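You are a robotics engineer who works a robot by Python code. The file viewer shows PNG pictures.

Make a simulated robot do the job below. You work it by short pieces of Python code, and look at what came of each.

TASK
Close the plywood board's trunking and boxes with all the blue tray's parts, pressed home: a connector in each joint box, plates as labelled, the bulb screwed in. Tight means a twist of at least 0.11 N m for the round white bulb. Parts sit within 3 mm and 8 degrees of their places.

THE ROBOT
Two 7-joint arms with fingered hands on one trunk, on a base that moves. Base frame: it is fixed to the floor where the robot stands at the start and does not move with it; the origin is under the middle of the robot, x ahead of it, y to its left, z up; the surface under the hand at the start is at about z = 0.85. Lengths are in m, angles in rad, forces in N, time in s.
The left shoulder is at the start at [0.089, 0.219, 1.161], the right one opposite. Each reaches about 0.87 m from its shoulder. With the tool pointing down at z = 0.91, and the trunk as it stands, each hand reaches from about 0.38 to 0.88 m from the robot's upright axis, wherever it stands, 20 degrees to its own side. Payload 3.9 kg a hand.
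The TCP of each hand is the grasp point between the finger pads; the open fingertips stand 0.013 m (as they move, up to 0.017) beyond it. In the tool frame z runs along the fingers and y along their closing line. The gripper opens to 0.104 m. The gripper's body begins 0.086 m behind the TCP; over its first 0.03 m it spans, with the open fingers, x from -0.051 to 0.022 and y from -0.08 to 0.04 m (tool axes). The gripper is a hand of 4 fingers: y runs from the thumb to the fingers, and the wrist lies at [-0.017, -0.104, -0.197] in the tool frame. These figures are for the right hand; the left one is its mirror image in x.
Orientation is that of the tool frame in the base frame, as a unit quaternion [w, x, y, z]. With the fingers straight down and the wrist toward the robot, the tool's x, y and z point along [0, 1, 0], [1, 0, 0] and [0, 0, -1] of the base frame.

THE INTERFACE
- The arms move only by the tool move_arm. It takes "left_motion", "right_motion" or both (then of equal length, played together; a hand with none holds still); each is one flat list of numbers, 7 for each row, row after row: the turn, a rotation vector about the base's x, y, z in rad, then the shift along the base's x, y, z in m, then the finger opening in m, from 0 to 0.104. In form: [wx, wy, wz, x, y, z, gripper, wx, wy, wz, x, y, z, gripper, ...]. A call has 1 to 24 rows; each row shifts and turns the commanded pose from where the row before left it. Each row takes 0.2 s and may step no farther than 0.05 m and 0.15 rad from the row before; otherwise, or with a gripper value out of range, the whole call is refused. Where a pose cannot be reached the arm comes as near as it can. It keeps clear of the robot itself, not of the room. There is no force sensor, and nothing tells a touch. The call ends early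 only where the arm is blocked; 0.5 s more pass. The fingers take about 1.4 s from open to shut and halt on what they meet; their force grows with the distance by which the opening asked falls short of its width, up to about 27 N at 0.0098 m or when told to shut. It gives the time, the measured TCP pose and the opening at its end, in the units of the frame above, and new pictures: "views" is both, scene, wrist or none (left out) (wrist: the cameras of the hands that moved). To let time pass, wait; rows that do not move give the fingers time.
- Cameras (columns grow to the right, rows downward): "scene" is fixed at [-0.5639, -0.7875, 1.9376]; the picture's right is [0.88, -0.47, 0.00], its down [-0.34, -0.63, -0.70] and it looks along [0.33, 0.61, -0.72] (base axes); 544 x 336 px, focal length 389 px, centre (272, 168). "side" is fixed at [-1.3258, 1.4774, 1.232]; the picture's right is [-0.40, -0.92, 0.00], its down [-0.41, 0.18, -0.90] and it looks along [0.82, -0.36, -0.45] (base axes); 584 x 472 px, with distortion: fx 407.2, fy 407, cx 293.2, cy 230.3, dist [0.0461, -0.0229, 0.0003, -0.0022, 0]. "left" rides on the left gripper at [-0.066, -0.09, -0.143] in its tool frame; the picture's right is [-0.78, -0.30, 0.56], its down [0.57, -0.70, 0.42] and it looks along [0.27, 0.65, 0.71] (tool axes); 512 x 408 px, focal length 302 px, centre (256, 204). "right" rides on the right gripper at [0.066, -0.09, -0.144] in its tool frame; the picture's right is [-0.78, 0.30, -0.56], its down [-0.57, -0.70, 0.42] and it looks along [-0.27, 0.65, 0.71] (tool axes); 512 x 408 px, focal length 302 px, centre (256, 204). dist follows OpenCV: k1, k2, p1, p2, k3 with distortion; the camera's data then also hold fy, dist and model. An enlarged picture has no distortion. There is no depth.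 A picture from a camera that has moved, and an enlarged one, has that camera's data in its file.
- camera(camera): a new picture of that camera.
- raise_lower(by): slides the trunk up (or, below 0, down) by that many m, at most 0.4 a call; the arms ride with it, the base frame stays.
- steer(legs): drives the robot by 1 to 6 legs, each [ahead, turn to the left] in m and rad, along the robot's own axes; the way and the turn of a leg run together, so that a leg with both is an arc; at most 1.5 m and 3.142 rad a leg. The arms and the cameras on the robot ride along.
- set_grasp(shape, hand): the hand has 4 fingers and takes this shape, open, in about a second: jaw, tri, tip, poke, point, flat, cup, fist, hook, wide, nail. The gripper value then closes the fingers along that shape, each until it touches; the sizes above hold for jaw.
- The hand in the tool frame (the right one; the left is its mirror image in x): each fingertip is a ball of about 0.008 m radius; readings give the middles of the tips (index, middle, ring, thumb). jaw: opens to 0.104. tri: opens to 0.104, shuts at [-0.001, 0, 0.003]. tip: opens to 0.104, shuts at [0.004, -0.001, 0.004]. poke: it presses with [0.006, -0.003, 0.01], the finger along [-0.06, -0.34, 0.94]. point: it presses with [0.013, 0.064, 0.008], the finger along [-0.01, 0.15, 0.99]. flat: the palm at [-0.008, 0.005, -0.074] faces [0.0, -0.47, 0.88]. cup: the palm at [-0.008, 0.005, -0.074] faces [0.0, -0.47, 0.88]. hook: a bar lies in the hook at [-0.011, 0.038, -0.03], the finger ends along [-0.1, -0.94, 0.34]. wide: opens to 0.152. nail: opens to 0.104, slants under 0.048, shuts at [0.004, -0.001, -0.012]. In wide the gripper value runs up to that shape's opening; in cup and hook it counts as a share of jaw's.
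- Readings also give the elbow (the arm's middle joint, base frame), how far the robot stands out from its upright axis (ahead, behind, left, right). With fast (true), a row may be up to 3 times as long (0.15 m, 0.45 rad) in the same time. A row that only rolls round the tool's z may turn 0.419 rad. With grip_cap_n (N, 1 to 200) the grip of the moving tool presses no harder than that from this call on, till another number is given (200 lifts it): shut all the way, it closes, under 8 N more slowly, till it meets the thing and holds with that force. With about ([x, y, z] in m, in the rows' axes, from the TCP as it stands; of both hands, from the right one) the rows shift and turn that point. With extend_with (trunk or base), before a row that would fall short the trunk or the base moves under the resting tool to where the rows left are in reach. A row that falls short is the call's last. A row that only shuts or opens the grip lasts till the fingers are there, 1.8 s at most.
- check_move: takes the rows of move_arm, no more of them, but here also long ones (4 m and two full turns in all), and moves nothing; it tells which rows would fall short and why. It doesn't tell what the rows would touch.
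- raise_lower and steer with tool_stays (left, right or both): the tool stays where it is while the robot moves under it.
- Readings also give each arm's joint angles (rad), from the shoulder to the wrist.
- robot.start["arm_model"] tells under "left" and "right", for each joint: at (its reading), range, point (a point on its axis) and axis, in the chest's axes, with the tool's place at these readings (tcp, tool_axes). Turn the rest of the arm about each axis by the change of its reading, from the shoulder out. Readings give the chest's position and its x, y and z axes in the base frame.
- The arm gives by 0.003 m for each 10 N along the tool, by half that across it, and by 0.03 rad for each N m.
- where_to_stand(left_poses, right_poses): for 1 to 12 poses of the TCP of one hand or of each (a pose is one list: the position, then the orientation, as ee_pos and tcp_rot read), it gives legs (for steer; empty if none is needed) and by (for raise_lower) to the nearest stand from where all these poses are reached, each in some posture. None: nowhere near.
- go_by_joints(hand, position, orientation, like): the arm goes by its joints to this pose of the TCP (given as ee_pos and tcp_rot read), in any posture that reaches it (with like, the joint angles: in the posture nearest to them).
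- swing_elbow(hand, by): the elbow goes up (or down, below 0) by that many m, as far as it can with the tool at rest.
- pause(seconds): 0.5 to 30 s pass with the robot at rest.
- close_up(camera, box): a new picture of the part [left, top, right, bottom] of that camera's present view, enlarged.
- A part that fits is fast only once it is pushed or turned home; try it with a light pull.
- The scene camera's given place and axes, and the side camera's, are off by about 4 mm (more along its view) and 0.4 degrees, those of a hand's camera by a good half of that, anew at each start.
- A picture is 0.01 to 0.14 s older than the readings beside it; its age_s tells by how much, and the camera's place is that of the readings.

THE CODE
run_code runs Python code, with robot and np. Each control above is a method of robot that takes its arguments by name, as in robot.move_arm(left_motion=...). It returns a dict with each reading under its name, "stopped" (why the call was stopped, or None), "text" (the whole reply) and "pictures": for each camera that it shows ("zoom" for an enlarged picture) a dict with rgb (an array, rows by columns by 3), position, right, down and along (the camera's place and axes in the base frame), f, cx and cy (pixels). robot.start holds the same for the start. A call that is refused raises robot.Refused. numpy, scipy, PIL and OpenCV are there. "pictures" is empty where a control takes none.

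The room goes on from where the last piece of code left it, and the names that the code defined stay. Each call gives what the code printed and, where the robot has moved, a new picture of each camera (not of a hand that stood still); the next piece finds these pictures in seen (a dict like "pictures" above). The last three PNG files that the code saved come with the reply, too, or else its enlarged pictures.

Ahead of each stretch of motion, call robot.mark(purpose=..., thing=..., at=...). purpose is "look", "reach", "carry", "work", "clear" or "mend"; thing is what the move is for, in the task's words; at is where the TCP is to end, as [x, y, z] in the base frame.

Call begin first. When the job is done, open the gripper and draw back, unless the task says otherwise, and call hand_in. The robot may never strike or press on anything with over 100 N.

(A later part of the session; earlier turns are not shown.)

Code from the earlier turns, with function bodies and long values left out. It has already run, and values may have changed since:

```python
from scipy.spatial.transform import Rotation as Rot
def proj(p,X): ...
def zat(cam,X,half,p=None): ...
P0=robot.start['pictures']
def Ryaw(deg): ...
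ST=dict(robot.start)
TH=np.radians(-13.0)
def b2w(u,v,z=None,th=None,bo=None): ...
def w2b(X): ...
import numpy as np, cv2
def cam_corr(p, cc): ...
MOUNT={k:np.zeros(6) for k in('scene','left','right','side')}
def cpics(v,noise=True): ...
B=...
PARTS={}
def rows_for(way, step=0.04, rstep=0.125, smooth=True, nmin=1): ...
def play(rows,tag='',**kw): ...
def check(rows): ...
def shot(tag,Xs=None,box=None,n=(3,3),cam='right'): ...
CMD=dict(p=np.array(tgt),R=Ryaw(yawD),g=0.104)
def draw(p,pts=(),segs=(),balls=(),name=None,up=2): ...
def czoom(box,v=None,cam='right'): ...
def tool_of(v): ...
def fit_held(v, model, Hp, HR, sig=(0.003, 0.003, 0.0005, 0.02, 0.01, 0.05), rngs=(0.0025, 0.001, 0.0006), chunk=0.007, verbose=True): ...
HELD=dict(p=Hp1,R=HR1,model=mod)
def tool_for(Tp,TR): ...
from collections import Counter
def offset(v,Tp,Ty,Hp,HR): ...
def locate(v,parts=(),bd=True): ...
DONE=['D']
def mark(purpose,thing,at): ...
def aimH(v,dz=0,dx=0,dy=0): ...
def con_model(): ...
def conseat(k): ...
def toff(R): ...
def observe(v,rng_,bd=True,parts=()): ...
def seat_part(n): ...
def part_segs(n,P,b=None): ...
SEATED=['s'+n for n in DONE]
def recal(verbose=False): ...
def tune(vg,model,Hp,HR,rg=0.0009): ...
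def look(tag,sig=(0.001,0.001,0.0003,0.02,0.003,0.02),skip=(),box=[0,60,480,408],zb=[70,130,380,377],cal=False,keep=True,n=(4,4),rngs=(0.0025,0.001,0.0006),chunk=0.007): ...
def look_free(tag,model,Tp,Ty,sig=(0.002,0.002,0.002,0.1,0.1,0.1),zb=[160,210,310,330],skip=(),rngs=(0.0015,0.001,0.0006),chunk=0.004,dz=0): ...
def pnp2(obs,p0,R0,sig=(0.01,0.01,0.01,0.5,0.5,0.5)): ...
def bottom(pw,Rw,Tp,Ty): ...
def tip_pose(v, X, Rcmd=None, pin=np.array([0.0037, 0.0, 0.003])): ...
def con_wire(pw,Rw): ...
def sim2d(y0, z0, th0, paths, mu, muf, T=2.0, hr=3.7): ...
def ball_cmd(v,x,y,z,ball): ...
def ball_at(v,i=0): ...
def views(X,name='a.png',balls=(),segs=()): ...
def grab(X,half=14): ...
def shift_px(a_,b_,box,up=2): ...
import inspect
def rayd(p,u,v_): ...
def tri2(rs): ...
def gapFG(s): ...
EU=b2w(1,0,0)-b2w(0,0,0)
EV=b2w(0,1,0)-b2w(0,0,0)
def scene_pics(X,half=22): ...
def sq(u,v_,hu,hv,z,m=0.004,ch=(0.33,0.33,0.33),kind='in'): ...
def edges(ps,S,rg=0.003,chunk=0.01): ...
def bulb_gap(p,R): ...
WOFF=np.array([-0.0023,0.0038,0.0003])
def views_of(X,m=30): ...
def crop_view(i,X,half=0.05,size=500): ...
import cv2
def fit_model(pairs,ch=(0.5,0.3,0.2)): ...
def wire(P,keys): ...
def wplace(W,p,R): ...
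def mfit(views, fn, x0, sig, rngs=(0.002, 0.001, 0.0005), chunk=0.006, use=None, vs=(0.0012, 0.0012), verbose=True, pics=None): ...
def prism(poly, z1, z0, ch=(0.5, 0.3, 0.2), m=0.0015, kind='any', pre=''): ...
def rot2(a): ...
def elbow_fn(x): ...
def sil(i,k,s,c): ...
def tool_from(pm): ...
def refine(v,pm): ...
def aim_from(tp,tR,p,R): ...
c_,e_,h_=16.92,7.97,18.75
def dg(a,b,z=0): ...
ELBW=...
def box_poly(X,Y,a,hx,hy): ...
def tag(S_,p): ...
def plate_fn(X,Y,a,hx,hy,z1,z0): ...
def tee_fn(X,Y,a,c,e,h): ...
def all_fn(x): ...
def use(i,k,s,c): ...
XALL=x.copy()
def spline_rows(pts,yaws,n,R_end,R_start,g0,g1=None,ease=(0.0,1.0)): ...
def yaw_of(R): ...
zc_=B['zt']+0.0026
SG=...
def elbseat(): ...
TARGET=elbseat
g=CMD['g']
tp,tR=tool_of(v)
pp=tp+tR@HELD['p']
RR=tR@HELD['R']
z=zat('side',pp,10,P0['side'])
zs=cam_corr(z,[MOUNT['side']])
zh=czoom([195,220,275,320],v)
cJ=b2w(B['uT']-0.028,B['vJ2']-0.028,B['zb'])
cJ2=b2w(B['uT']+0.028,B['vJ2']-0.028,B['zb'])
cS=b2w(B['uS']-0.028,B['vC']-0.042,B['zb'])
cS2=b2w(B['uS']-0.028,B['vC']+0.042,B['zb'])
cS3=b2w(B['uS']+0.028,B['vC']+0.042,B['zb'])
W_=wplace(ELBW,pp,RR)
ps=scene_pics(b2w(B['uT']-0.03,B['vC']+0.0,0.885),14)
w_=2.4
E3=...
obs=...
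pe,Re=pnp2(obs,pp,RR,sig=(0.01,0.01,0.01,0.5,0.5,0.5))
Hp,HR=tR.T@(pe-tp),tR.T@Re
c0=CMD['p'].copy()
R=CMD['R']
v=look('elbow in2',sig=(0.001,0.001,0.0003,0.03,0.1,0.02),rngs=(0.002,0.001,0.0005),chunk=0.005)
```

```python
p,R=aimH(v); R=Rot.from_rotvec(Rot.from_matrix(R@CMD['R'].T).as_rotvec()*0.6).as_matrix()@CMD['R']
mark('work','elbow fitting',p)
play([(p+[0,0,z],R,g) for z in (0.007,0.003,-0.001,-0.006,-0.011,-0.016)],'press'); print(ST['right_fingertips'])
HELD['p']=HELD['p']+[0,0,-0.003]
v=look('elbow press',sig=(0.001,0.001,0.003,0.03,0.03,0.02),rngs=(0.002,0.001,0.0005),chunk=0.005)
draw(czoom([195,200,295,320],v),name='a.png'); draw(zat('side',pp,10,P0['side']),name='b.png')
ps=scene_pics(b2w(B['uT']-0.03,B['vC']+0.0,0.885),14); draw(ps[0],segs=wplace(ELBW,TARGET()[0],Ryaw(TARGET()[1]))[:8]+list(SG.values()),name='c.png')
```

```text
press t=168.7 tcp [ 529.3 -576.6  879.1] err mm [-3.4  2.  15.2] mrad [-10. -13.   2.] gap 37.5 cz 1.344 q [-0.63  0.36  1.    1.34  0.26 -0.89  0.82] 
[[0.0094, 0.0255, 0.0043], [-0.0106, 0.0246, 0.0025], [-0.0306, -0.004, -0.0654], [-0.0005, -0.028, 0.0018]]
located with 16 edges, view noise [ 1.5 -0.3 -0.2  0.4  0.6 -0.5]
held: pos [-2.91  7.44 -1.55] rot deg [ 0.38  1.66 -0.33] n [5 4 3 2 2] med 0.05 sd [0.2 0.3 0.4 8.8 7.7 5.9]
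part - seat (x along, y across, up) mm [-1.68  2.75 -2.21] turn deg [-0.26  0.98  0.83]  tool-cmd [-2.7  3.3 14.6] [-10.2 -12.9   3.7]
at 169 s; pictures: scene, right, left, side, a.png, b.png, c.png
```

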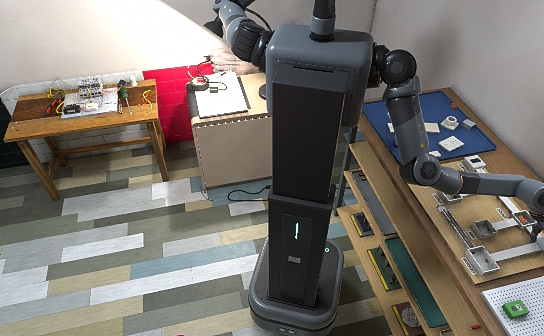

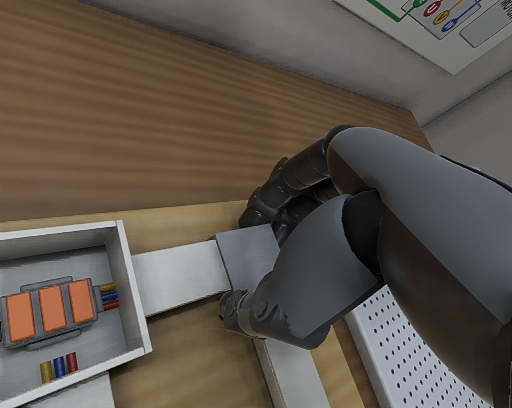

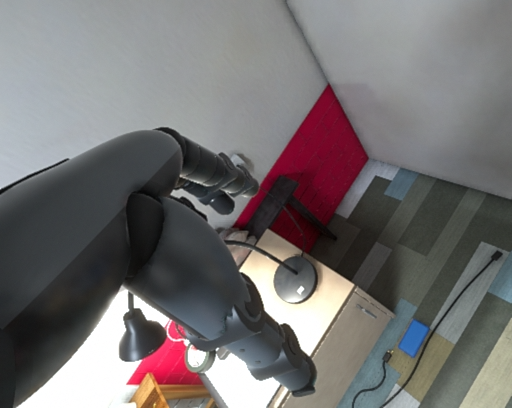

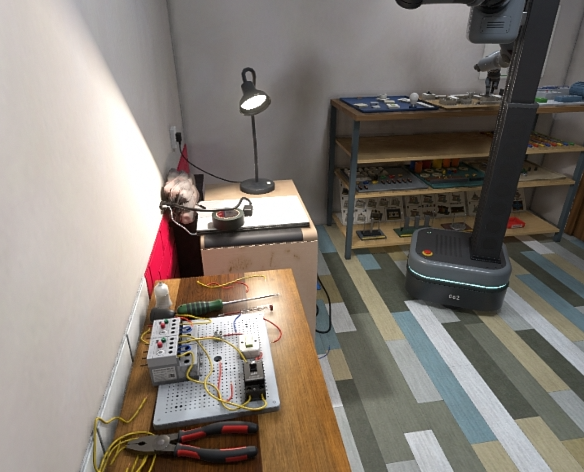

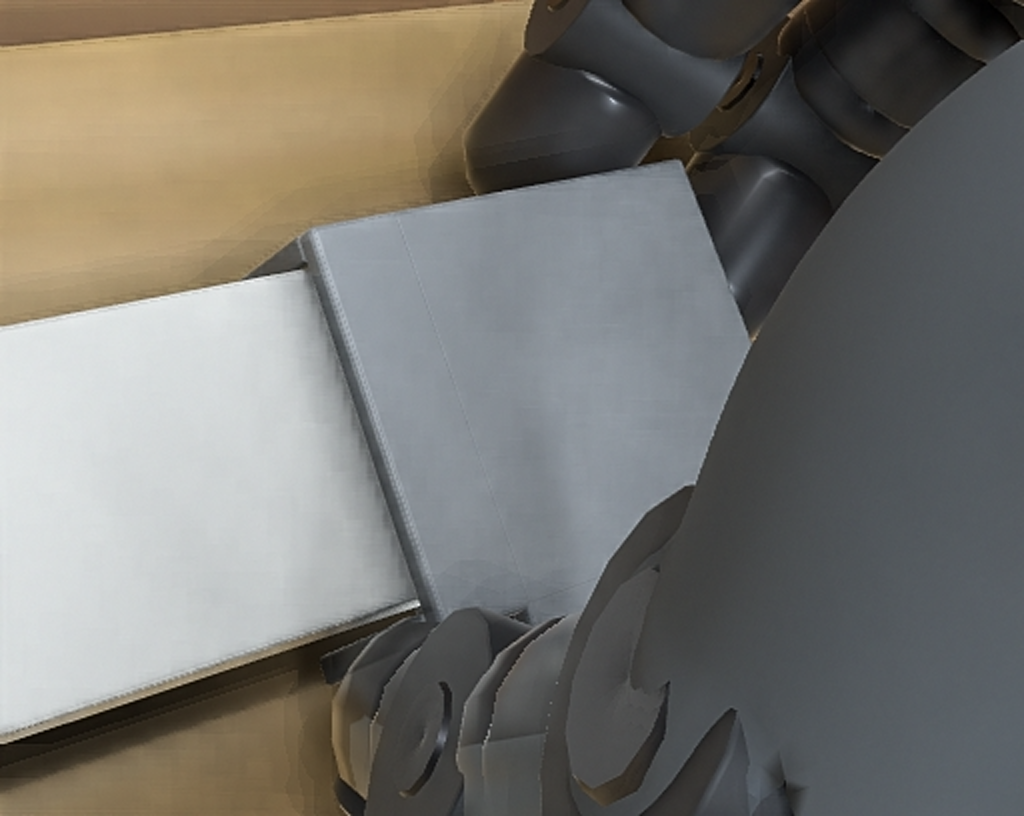

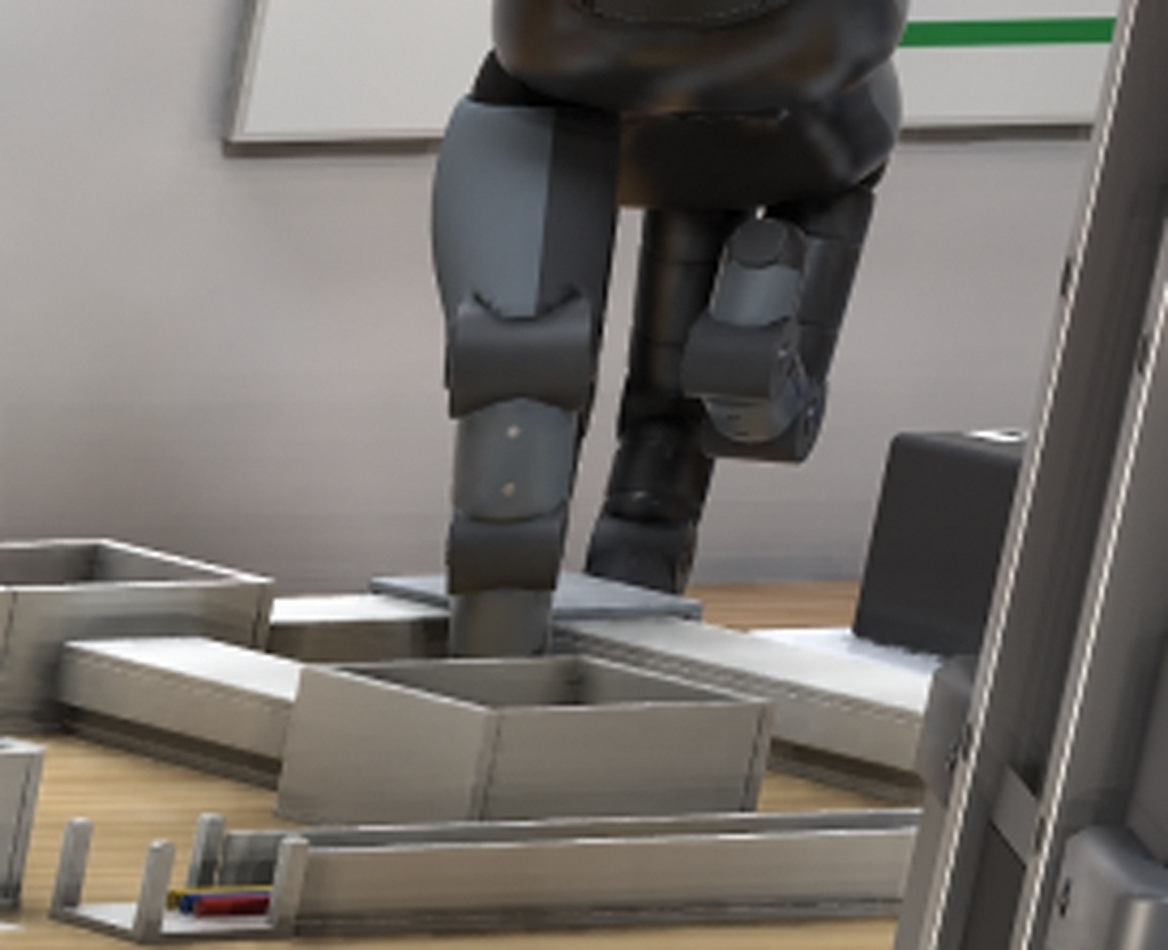

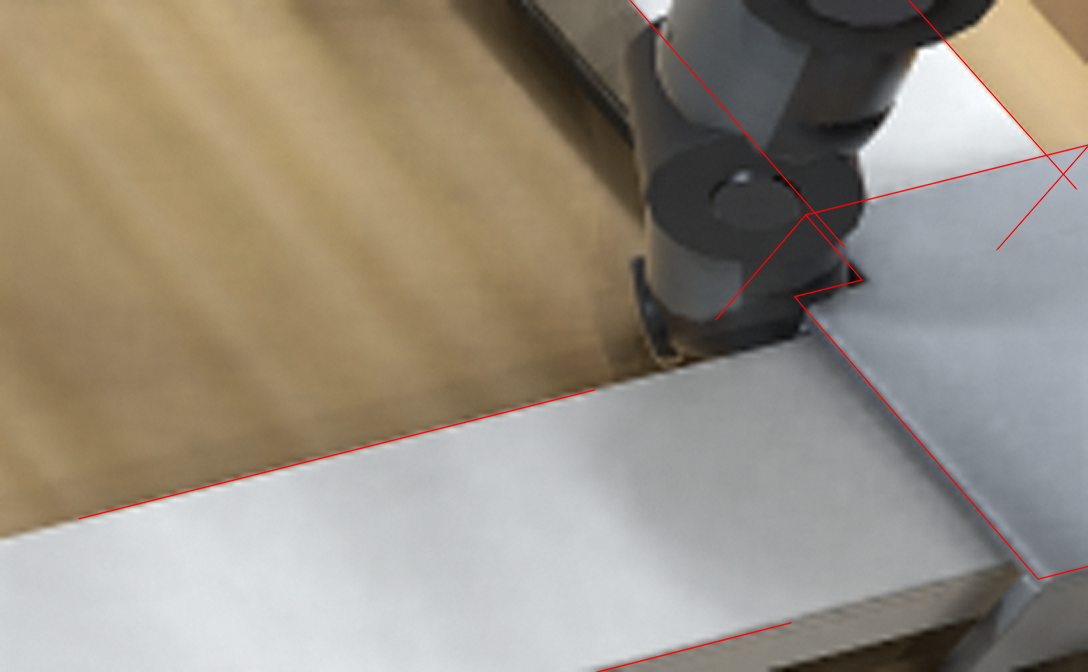

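```python
ps0=ps; zs0=zat('side',pp,10,P0['side'])
play([(p+[0,0,-0.007],R,g),(p+[0,0,0.002],R,g)],'pull')
v=shot('elbow pull',box=[0,60,480,408],n=(4,4)); v['skip']=['t'+k for k in DONE]+DONE; locate(v,parts=SEATED); tp,tR=tool_of(v); print('tool-cmd',np.round((tp-CMD['p'])*1e3,1))
draw(zat('side',pp,10,P0['side']),name='b.png')
ps=scene_pics(b2w(B['uT']-0.03,B['vC']+0.0,0.885),14); draw(ps[0],segs=wplace(ELBW,TARGET()[0],Ryaw(TARGET()[1]))[:8]+list(SG.values()),name='c.png')
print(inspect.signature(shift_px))
A_=ps0[0]['rgb'][180:290,470:540].astype(np.float32).mean(2); B_=ps[0]['rgb'][180:290,470:540].astype(np.float32).mean(2); print(cv2.phaseCorrelate(A_,B_))
```

```text
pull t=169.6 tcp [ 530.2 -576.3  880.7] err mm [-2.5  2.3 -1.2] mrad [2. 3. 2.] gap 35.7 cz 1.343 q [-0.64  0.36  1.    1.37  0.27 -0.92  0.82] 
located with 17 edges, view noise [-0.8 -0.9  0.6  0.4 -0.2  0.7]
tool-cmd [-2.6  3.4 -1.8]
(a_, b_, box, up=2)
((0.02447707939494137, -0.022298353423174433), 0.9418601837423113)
at 170 s; pictures: scene, left, side, b.png, c.png
```

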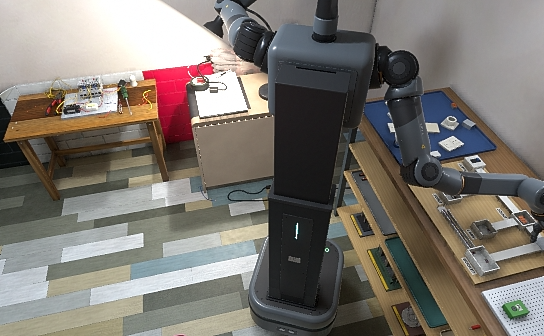

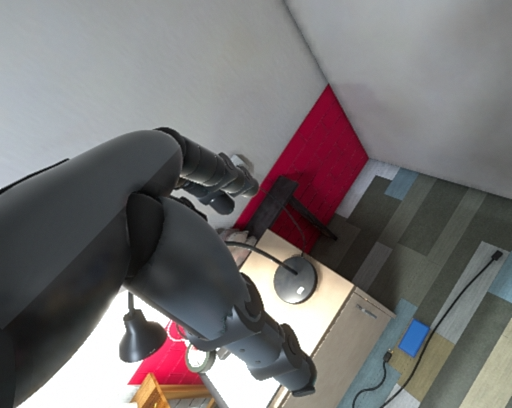

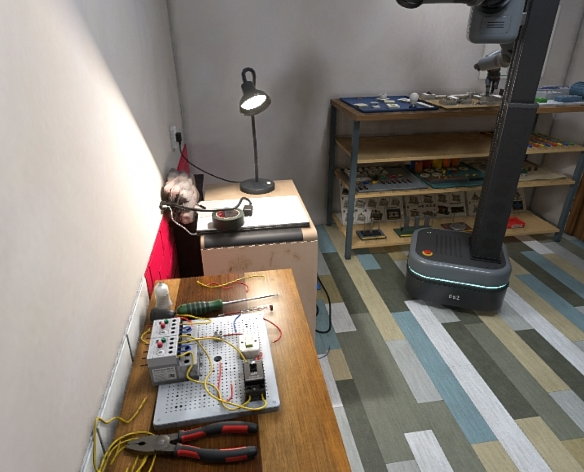

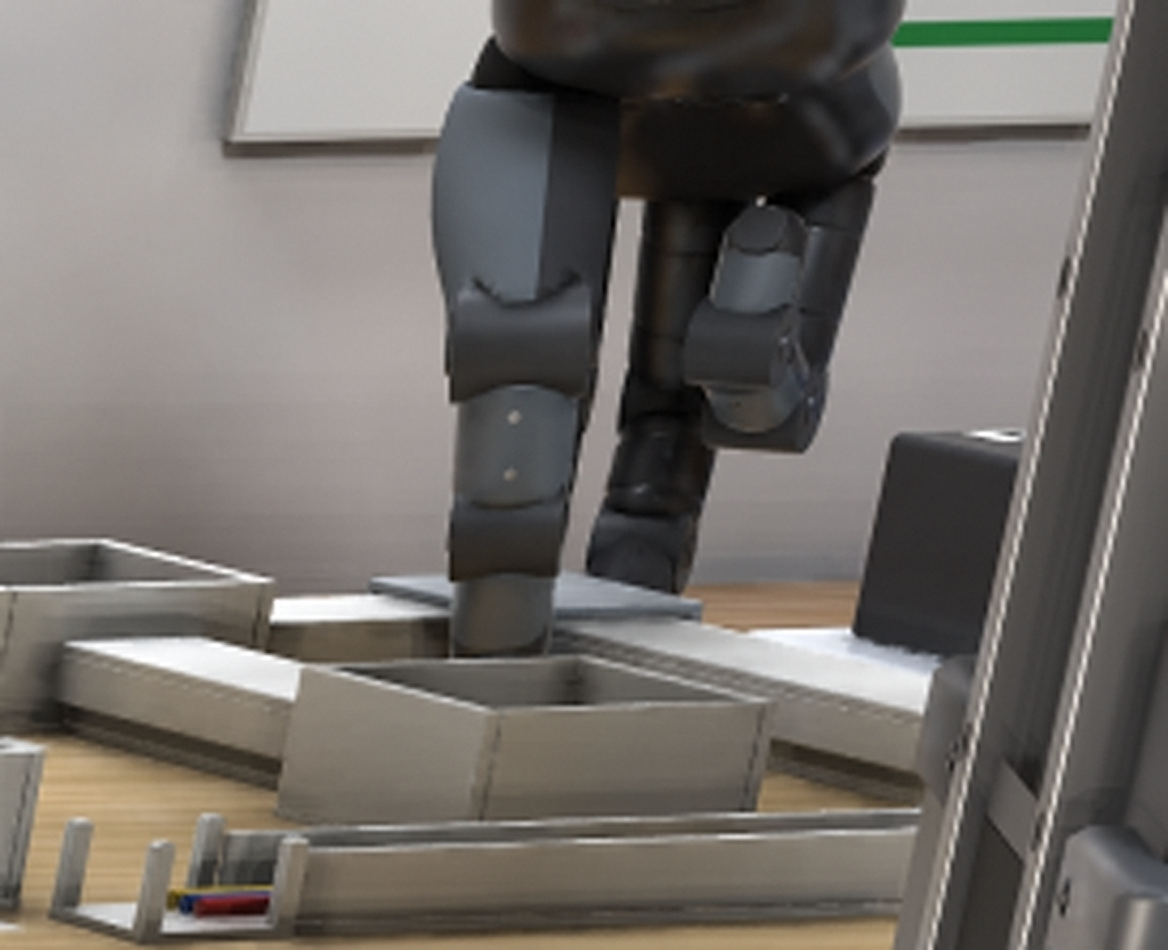

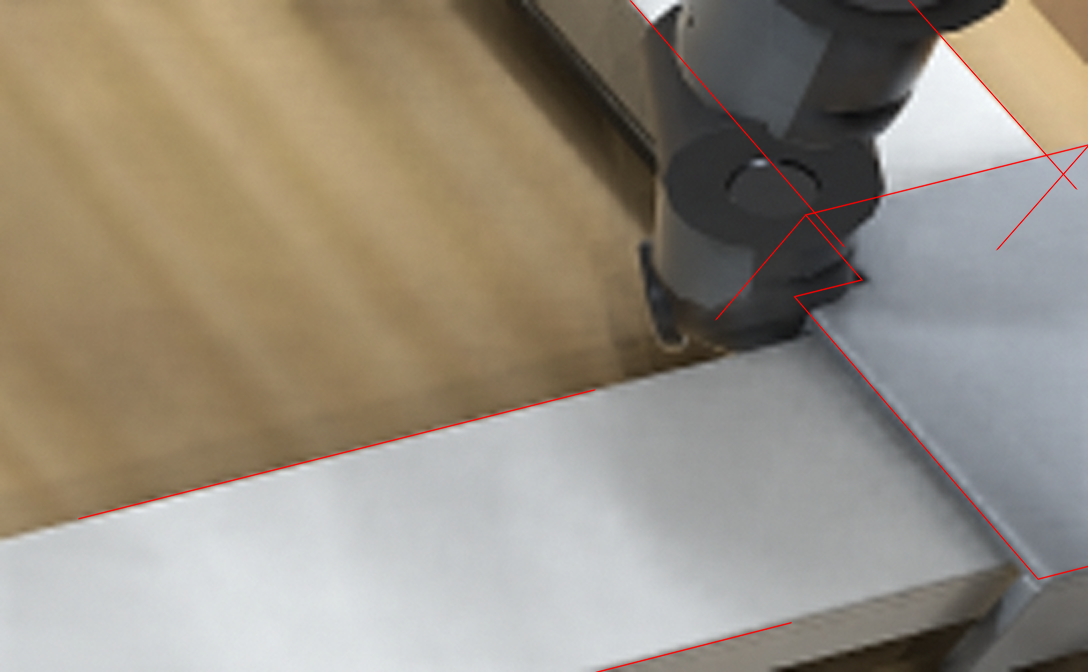

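```python
play([(p+[0,0,0.0045],R,g)],'pull')
ps=scene_pics(b2w(B['uT']-0.03,B['vC']+0.0,0.885),14)
B_=ps[0]['rgb'][180:290,470:540].astype(np.float32).mean(2); sh=cv2.phaseCorrelate(A_,B_); print(sh)
assert np.hypot(*sh[0])<0.5
LID1=np.array([XALL[9],XALL[10],B['zf']+0.013]); yL=np.degrees(XALL[11]); RL=Ryaw(yL)
TEE=XALL[6:9].copy(); PARTS['E'].update(x=XALL[15],y=XALL[16],yaw=XALL[17])
gopen=0.068; gp=LID1+[0,0,0.001]+RL[:,0]*0.001
mark('clear','elbow fitting',CMD['p']+[0,0,0.04])
play([(CMD['p'],CMD['R'],0.050)],'open')
mark('reach','joint box lid',gp)
a=CMD['p'].copy(); Ra=CMD['R'].copy(); pre=gp+[0,0,0.022]-WOFF; a1=a+[0,0,0.025]
rows=[(a1,Ra,0.05)]+spline_rows([a1,a+[0.008,0.03,0.065],[0.59,-0.33,0.97],[0.61,-0.05,0.965],pre+[0,-0.03,0.035],pre+[0,-0.003,0.012]],(yaw_of(Ra),yL),21,RL,Ra,0.05,gopen,ease=(0.05,0.85))+[(pre,RL,gopen)]
t=check(rows+[(gp,RL,gopen)]); print(t); assert 'short' not in t
play(rows,'pre'); print(ST['right_fingertips'])
v=shot('lid1 pre',box=[0,60,480,408],n=(4,4))
def lidw(hx=29,hy=29,t=6): 
    P={'a':(hx,hy,0),'b':(hx,-hy,0),'c':(-hx,-hy,0),'d':(-hx,hy,0),'A':(hx,hy,t),'B':(hx,-hy,t),'C':(-hx,-hy,t)}
    return wire(P,['ab','bc','cd','da','AB','BC','aA','bB'])
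draw(czoom([70,130,380,377],v),segs=wplace(lidw(),LID1,RL),name='a.png')
ps=scene_pics(b2w(B['uT']-0.03,B['vC']+0.0,0.885),14); draw(ps[0],segs=wplace(ELBW,TARGET()[0],Ryaw(TARGET()[1]))[:8],name='c.png')
```

```text
pull t=170.0 tcp [ 530.3 -576.3  880.9] err mm [-2.4  2.3 -3.5] mrad [3. 5. 2.] gap 36.4 cz 1.343 q [-0.64  0.36  1.    1.37  0.27 -0.92  0.81] 
((0.031089790952201213, 0.041194626509010845), 0.9200086604665827)
open t=171.5 tcp [ 529.1 -574.8  884.6] err mm [-3.6  3.8  0.2] mrad [2. 3. 4.] gap 49.6 cz 1.342 q [-0.65  0.36  1.    1.38  0.28 -0.93  0.81] 
step 0.0407 turn 0.061
every row is in reach
right fingertips at the last pose, as now bent (base frame): [[0.644, 0.255, 0.865], [0.645, 0.234, 0.865], [0.606, 0.214, 0.924], [0.578, 0.244, 0.866]]
pre t=176.6 tcp [612.8 241.  891.2] err mm [-4.1  3.6  1.3] mrad [-3. -0. -5.] gap 67.1 cz 1.343 q [ 0.21  0.22 -0.27  1.46 -0.32 -1.34  1.18] 
[[0.0109, 0.0414, 0.0043], [-0.0113, 0.0416, 0.0034], [-0.0301, -0.0071, -0.0542], [-0.0001, -0.0414, 0.0033]]
at 177 s; pictures: scene, right, side, a.png, c.png
```

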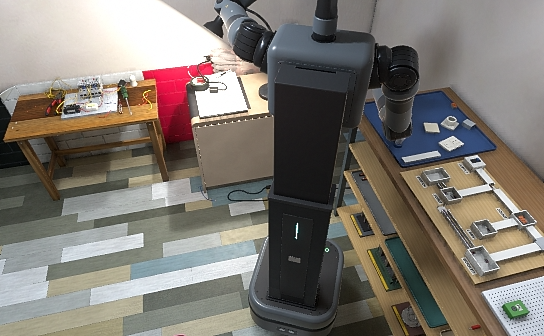

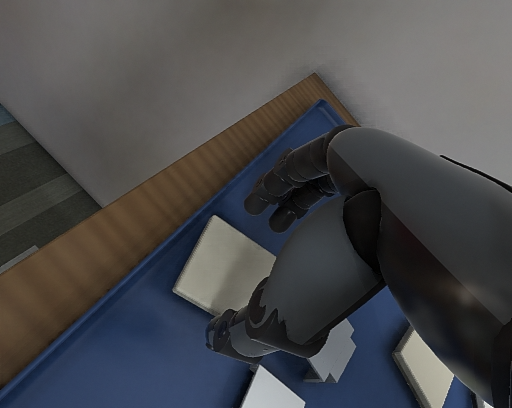

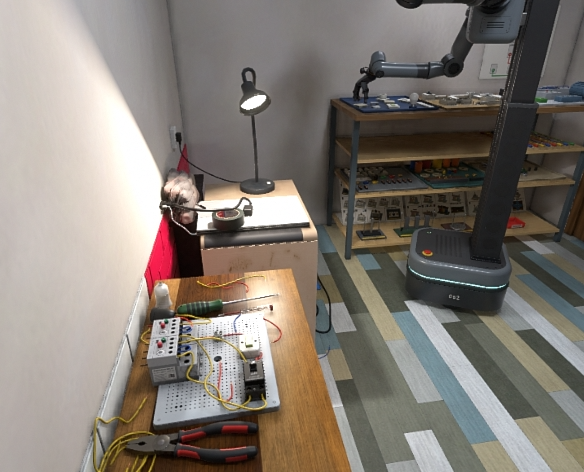

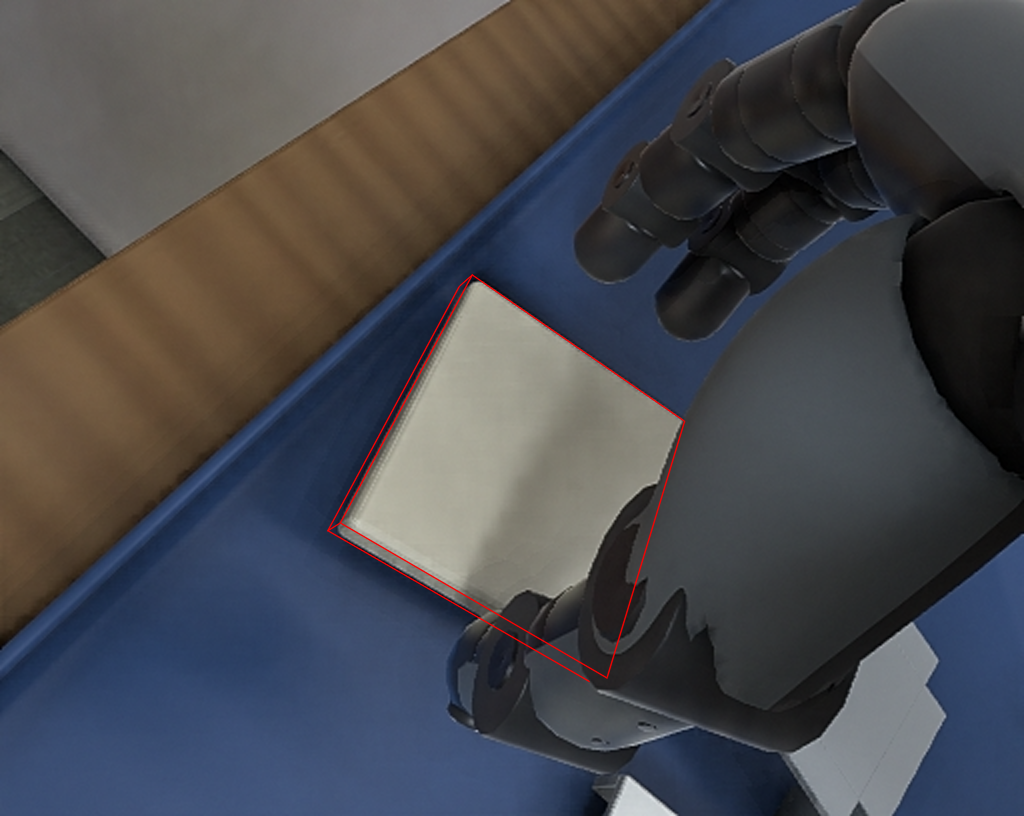

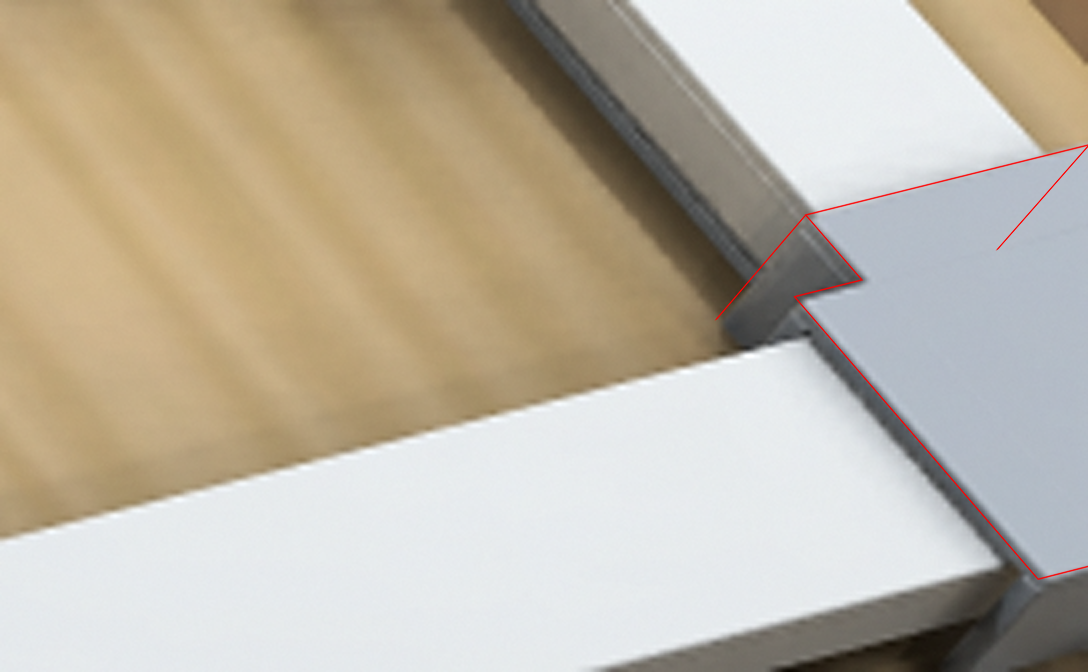

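```python
def tray_fn(names):
    def fn(x): return {k:s for k,s in all_fn(XALL).items() if k.split('/')[1] in names}
    S_=fn(0); return lambda x:S_
def tray_locate(v,S_fn,rngs=(0.003,0.001,0.0005),usef=sil):
    _,pm_,O_=mfit([v],S_fn,[0],[1],use=usef,rngs=rngs,chunk=0.008,vs=(0.0015,0.0012)); tp,tR=refine(v,pm_[0])
    print(Counter(o[1] for o in O_),'tool-cmd',np.round((tp-CMD['p'])*1e3,1),np.round(Rot.from_matrix(tR@CMD['R'].T).as_rotvec()*1e3,1)); return tp,tR
tp,tR=tray_locate(v,tray_fn(['lid','tee','E']))
print('lid in tool',np.round(tR.T@(LID1-tp)*1e3,1))
vL=v; tpL,tRL=tp,tR
gp=LID1+[0,0,0.0007]+RL[:,0]*0.0005
p,R=aim_from(tp,tR,gp,RL)
play(rows_for([(p+[0,0,0.014],R,gopen),(p,R,gopen)],step=0.012)+[(p,R,0.047)],'grip'); print(ST['right_fingertips'])
v=shot('lid1 grip',box=[0,60,480,408],n=(4,4))
draw(czoom([70,130,380,377],v),segs=wplace(lidw(),LID1,RL),name='a.png')
```

```text
fit [0.] sd [1000.] n 29 med 0.12
 view shifts [[-0.4, 0.8, -0.0]]
Counter({'t2/lid': 6, 't1/E': 5, 't3/tee': 4, 'b0/lid': 4, 'v1/tee': 2, 'u0/tee': 2, 't1/tee': 1, 'v3/tee': 1, 't4/tee': 1, 't5/tee': 1, 't6/tee': 1, 'v2/E': 1}) tool-cmd [-4.1  4.4  1.2] [-0.9 -1.  -4.1]
lid in tool [-1.6  1.7 23.9]
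grip t=178.7 tcp [615.8 239.1 869.2] err mm [-2.9  2.8  2.5] mrad [ 1.  0. -0.] gap 49.6 cz 1.343 q [ 0.21  0.22 -0.27  1.4  -0.33 -1.27  1.21] 
[[0.0106, 0.0328, 0.0042], [-0.0112, 0.033, 0.0039], [-0.0293, -0.0076, -0.0599], [-0.0011, -0.0349, 0.0028]]
at 179 s; pictures: scene, right, side, a.png
```

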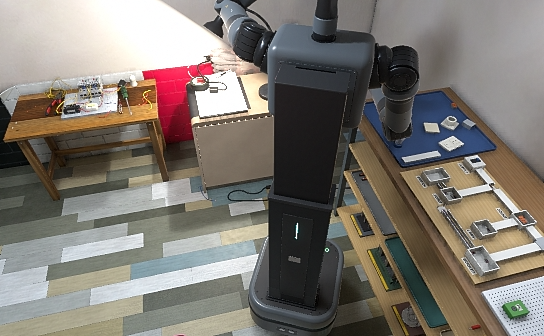

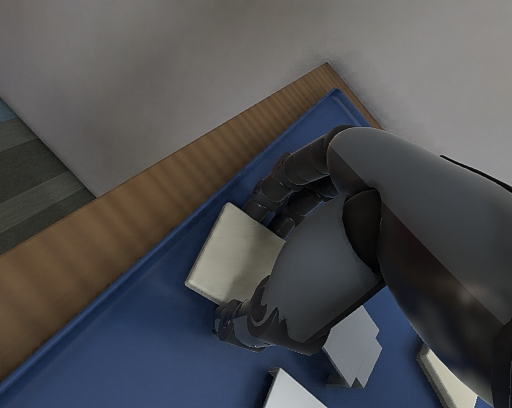

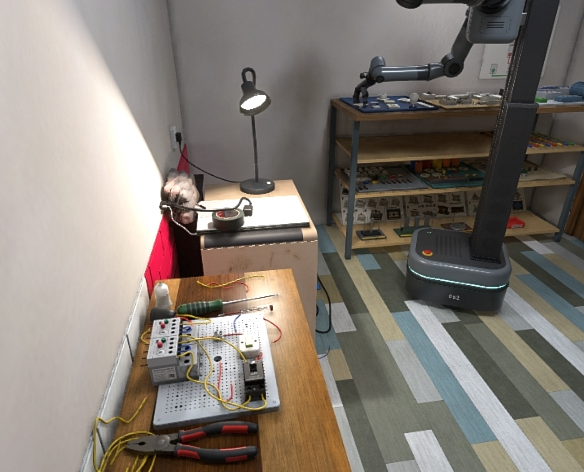

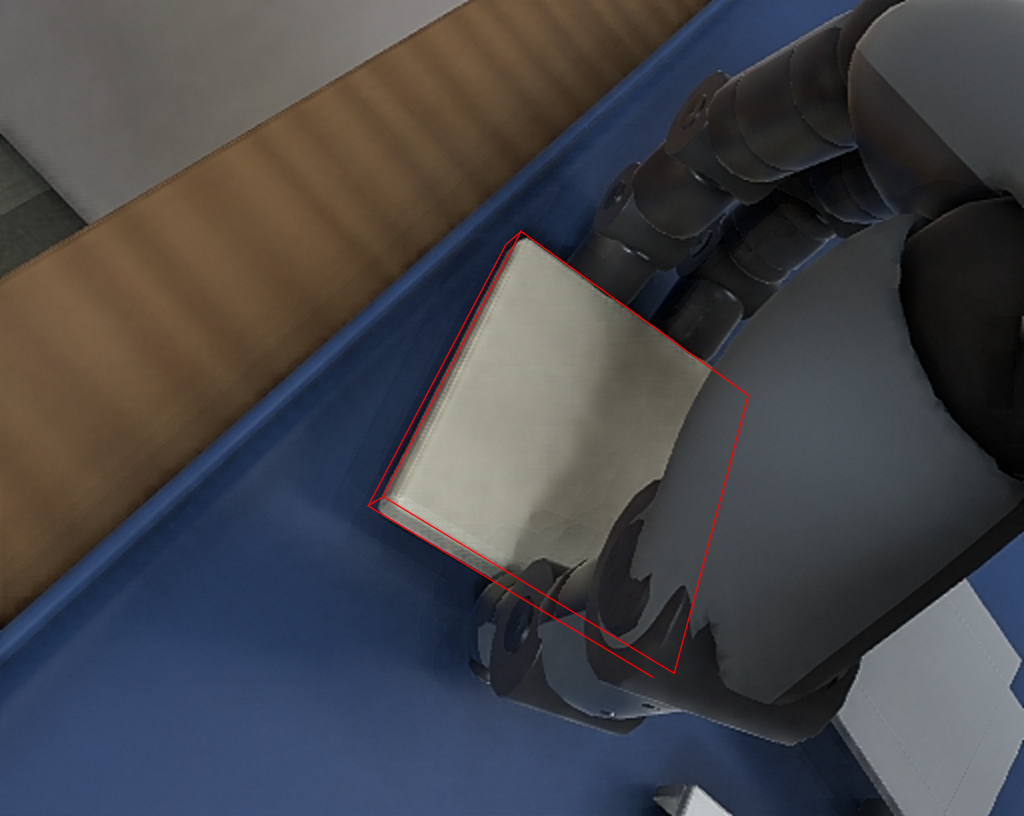

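```python
tp,tR=tray_locate(v,tray_fn(['tee','E']))
def lid_model(hx=29,hy=29,t=6,x0=14):
    return fit_model([((x0+3,hy-0.1,0.35),(hx,hy-0.1,0.35),(0,-1,0),'any',0,3),((hx-0.1,hy,t-0.25),(hx-0.1,-hy,t-0.25),(-1,0,0),'any',3,3),((x0,-hy+0.1,t-0.25),(hx,-hy+0.1,t-0.25),(0,1,0),'any',0,3),
        ((-20,hy-0.1,0.35),(x0,hy-0.1,0.35),(0,-1,0),'any',0,0)],ch=(0.5,0.4,0.1))
mL=tune(vL,lid_model(),tRL.T@(LID1-tpL),tRL.T@RL,0.0008)
Hp,HR=fit_held(v,mL,tR.T@(LID1-tp),tR.T@RL,sig=(0.003,0.003,0.003,0.03,0.01,0.05),rngs=(0.002,0.001,0.0005),chunk=0.006)
print('world',np.round((tp+tR@Hp)*1e3,1),np.round(LID1*1e3,1))
z=zat('side',LID1,9,P0['side']); draw(z,name='b.png')
z=czoom([215,175,315,255],v); draw(dict(z,rgb=(np.clip((z['rgb']/255.)**0.6,0,1)*255).astype(np.uint8)),name='a.png')
```

```text
fit [0.] sd [1000.] n 20 med 0.16
 view shifts [[0.3, 0.3, -0.1]]
Counter({'t3/tee': 4, 't1/E': 4, 'u0/tee': 3, 'v1/tee': 2, 'v3/tee': 2, 't1/tee': 1, 't4/tee': 1, 't5/tee': 1, 't6/tee': 1, 'v2/E': 1}) tool-cmd [-2.9  4.2  1.1] [-1.3 -1.5 -1. ]
edge offsets [np.float64(0.0), np.float64(0.07), np.float64(-0.11), np.float64(0.01)]
held: pos [-0.78 -0.38  0.95] rot deg [-0.76 -0.43 -0.46] n [2 9 2 5] med 0.01 sd [ 0.4  0.8  1.5 19.4  6.6  4.9]
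world [615.4 239.7 866.8] [614.6 240.2 867.2]
at 179 s; pictures: b.png, a.png
```

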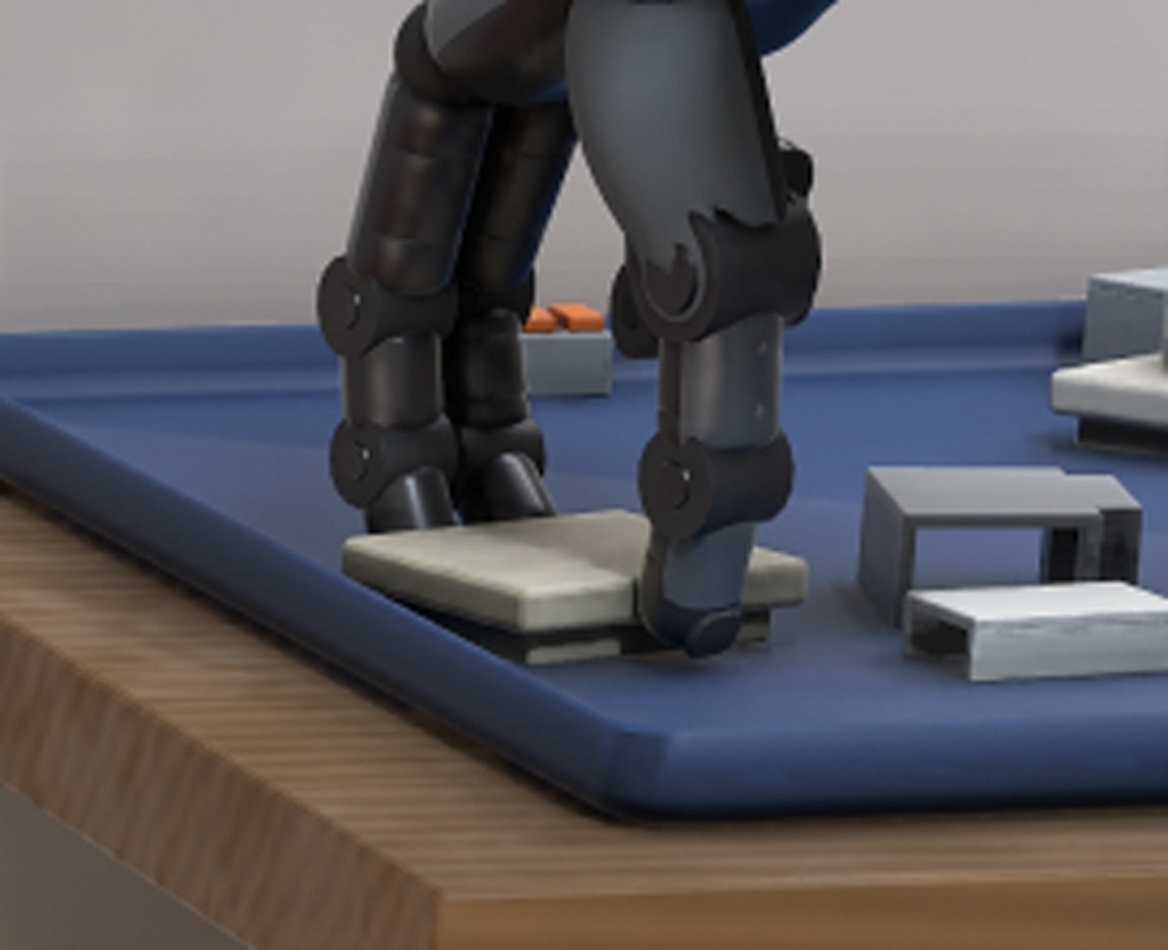

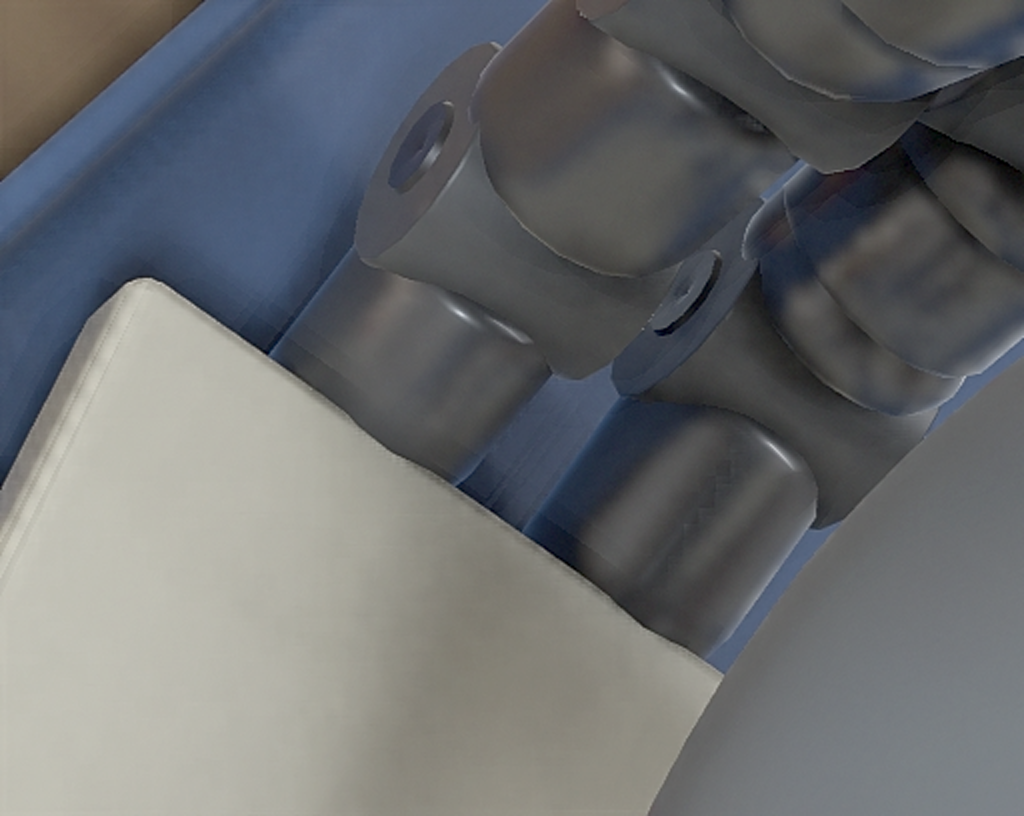

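```python
Hp,HR=fit_held(v,mL,np.array([-0.0008,-0.0005,0.0006]),tR.T@RL,sig=(0.003,0.003,0.0002,0.003,0.002,0.05),rngs=(0.001,0.0005),chunk=0.006)
HELD.update(p=Hp,R=HR,model=mL)
def lidseat(k): return b2w(*((B['uT'],B['vJ2']) if k==2 else (0,0)),B['zb']+0.006),np.degrees(TH)
TARGET=lambda: lidseat(2)
def carry2(thing,via,up,g,n=21,lift=(0,0,0.014),ease=(0.03,0.9),end_dir=(0,0.025,0.028),fast=False):
    Tp,Ty=TARGET()[:2]; pH,RH=tool_for(Tp+[0,0,up],Ryaw(Ty)); pH=pH-WOFF
    a=CMD['p'].copy(); Ra=CMD['R'].copy(); a1=a+lift; y0=yaw_of(Ra); y1=yaw_of(RH)
    rows=[(a+np.array(lift)*0.3,Ra,g),(a1,Ra,g)]+spline_rows([a1]+[np.array(q) for q in via]+[pH+end_dir,pH+np.array(end_dir)*[0.1,0.1,0.4]],(y0,y1),n,RH,Ra,g,ease=ease)+[(pH,RH,g)]
    t=check(rows+[(pH-[0,0,up+0.015],RH,g)] if len(rows)<24 else rows)
    if 'short' in t: print(t); raise RuntimeError('short')
    mark('carry',thing,pH-[0,0,up]); play(rows,'hover'); print(ST['right_fingertips'])
a=CMD['p']
carry2('joint box lid',[a+[0,-0.025,0.06],[0.615,0.0,0.96],[0.59,-0.25,0.965]],0.016,0.044,n=19)
v=look('lid1 hover',sig=(0.001,0.001,0.0003,0.02,0.005,0.02),rngs=(0.002,0.001,0.0005),chunk=0.006)
print(Counter(o[0] for o in v['obs']))
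```

```text
held: pos [-0.66 -0.72  0.5 ] rot deg [-0.07  0.02 -0.28] n [1 9 2 4] med 0.02 sd [0.1 0.1 0.2 2.5 1.9 2.1]
step 0.0401 turn 0.016
hover t=183.6 tcp [ 555.6 -481.2  913.9] err mm [-2.5  3.8  2.1] mrad [-0. -1. -3.] gap 50.5 cz 1.343 q [-0.89  0.38  0.87  1.66  0.87 -0.77  0.1 ] 
[[0.0106, 0.0328, 0.0042], [-0.0112, 0.033, 0.0039], [-0.029, -0.004, -0.0639], [0.0003, -0.0359, 0.0036]]
located with 10 edges, view noise [-0.  -0.5 -0.3  0.4  0.   0.5]
held: pos [-0.22 -1.28  0.58] rot deg [ 0.27 -0.05  0.22] n [1 9 2 3] med 0.01 sd [0.1 0.2 0.3 5.1 4.5 2.3]
part - seat (x along, y across, up) mm [ 1.1  -0.98 17.12] turn deg [ 0.17 -0.07 -0.62]  tool-cmd [-2.6  4.5  1.5] [-0.8 -2.9 -2.1]
Counter({'sD_2': 4, 'sD_3': 4, 'sC_2': 1, 'sC_3': 1})
at 184 s; pictures: scene, right, side, a.png
```

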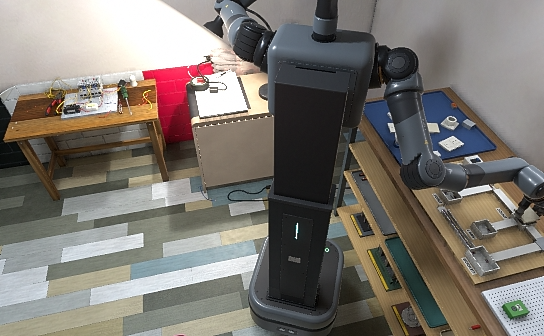

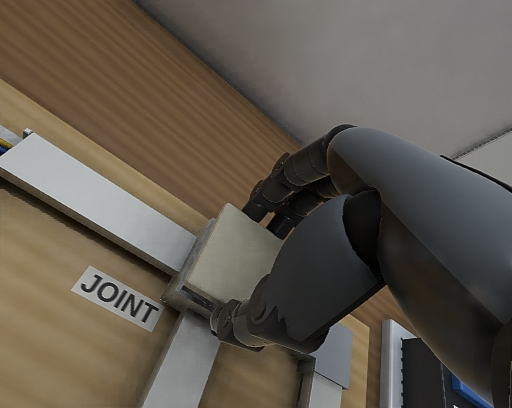

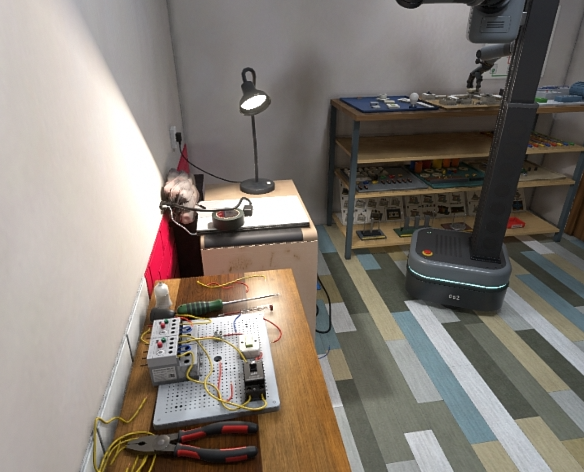

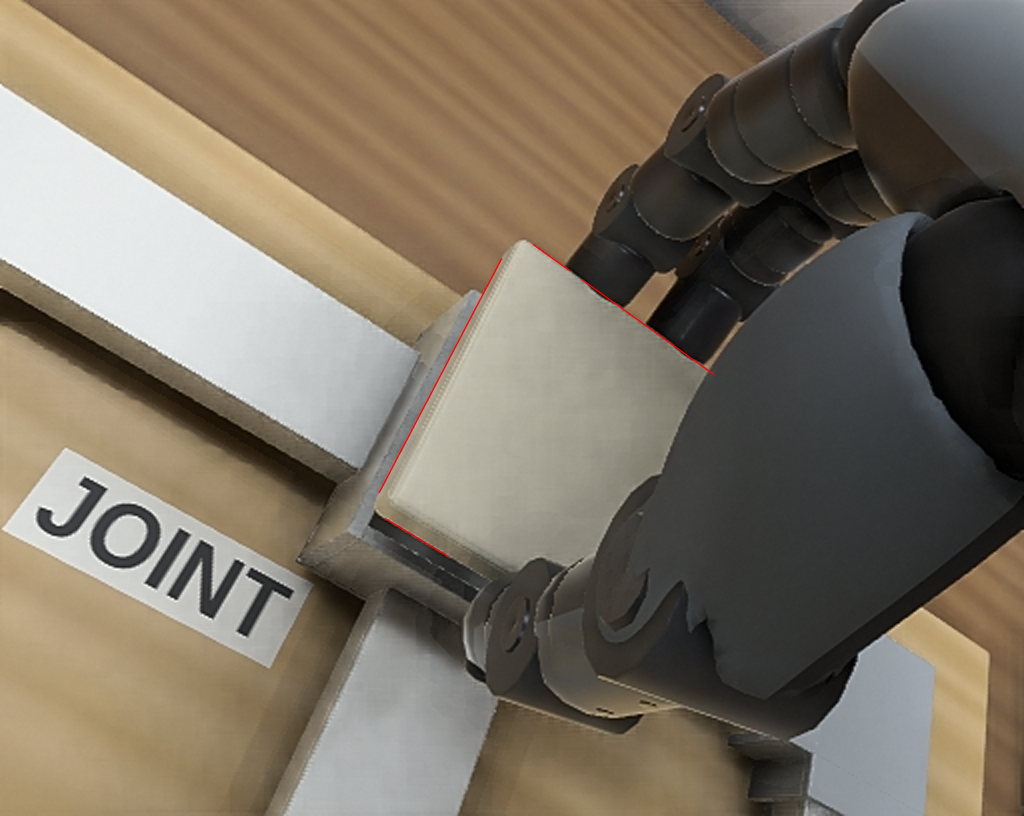

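```python
p,R=aimH(v); g=CMD['g']
play([(p+[0,0,0.0135],R,g),(p+[0,0,0.0095],R,g)],'low')
v=look('lid1 low',sig=(0.0005,0.0005,0.0001,0.01,0.003,0.01),rngs=(0.001,0.0005),chunk=0.006)
tp,tR=tool_of(v); pp=tp+tR@HELD['p']; RR=tR@HELD['R']
SJ=sq(B['uT'],B['vJ2'],.028,.028,B['zb'],0.004); edges(cpics(v),{k:SJ[k] for k in('left','near')},rg=0.001,chunk=0.006)
ps=scene_pics(pp,16); draw(ps[0],segs=wplace(lidw(),pp,RR)[:4]+list(SJ.values()),name='b.png')
```

```text
low t=184.2 tcp [ 556.9 -483.2  903.3] err mm [-1.9  3.1 -0.9] mrad [ 1.  3. -4.] gap 50.5 cz 1.343 q [-0.88  0.39  0.86  1.64  0.88 -0.75  0.08] 
located with 12 edges, view noise [ 0.7  0.4  0.2 -0.2  0.5 -0.5]
held: pos [-0.21 -1.23  0.58] rot deg [ 0.08 -0.14  0.13] n [1 9 2 3] med 0.02 sd [0.  0.1 0.1 4.2 2.8 2.1]
part - seat (x along, y across, up) mm [-1.69  0.    9.75] turn deg [ 0.08 -0.17  0.06]  tool-cmd [-3.   2.9  1.7] [-0.9  1.9 -2.5]
left [-0.7   0.06  0.05  0.09 -0.51]
near [-0.5]
at 184 s; pictures: scene, right, side, a.png, b.png
```

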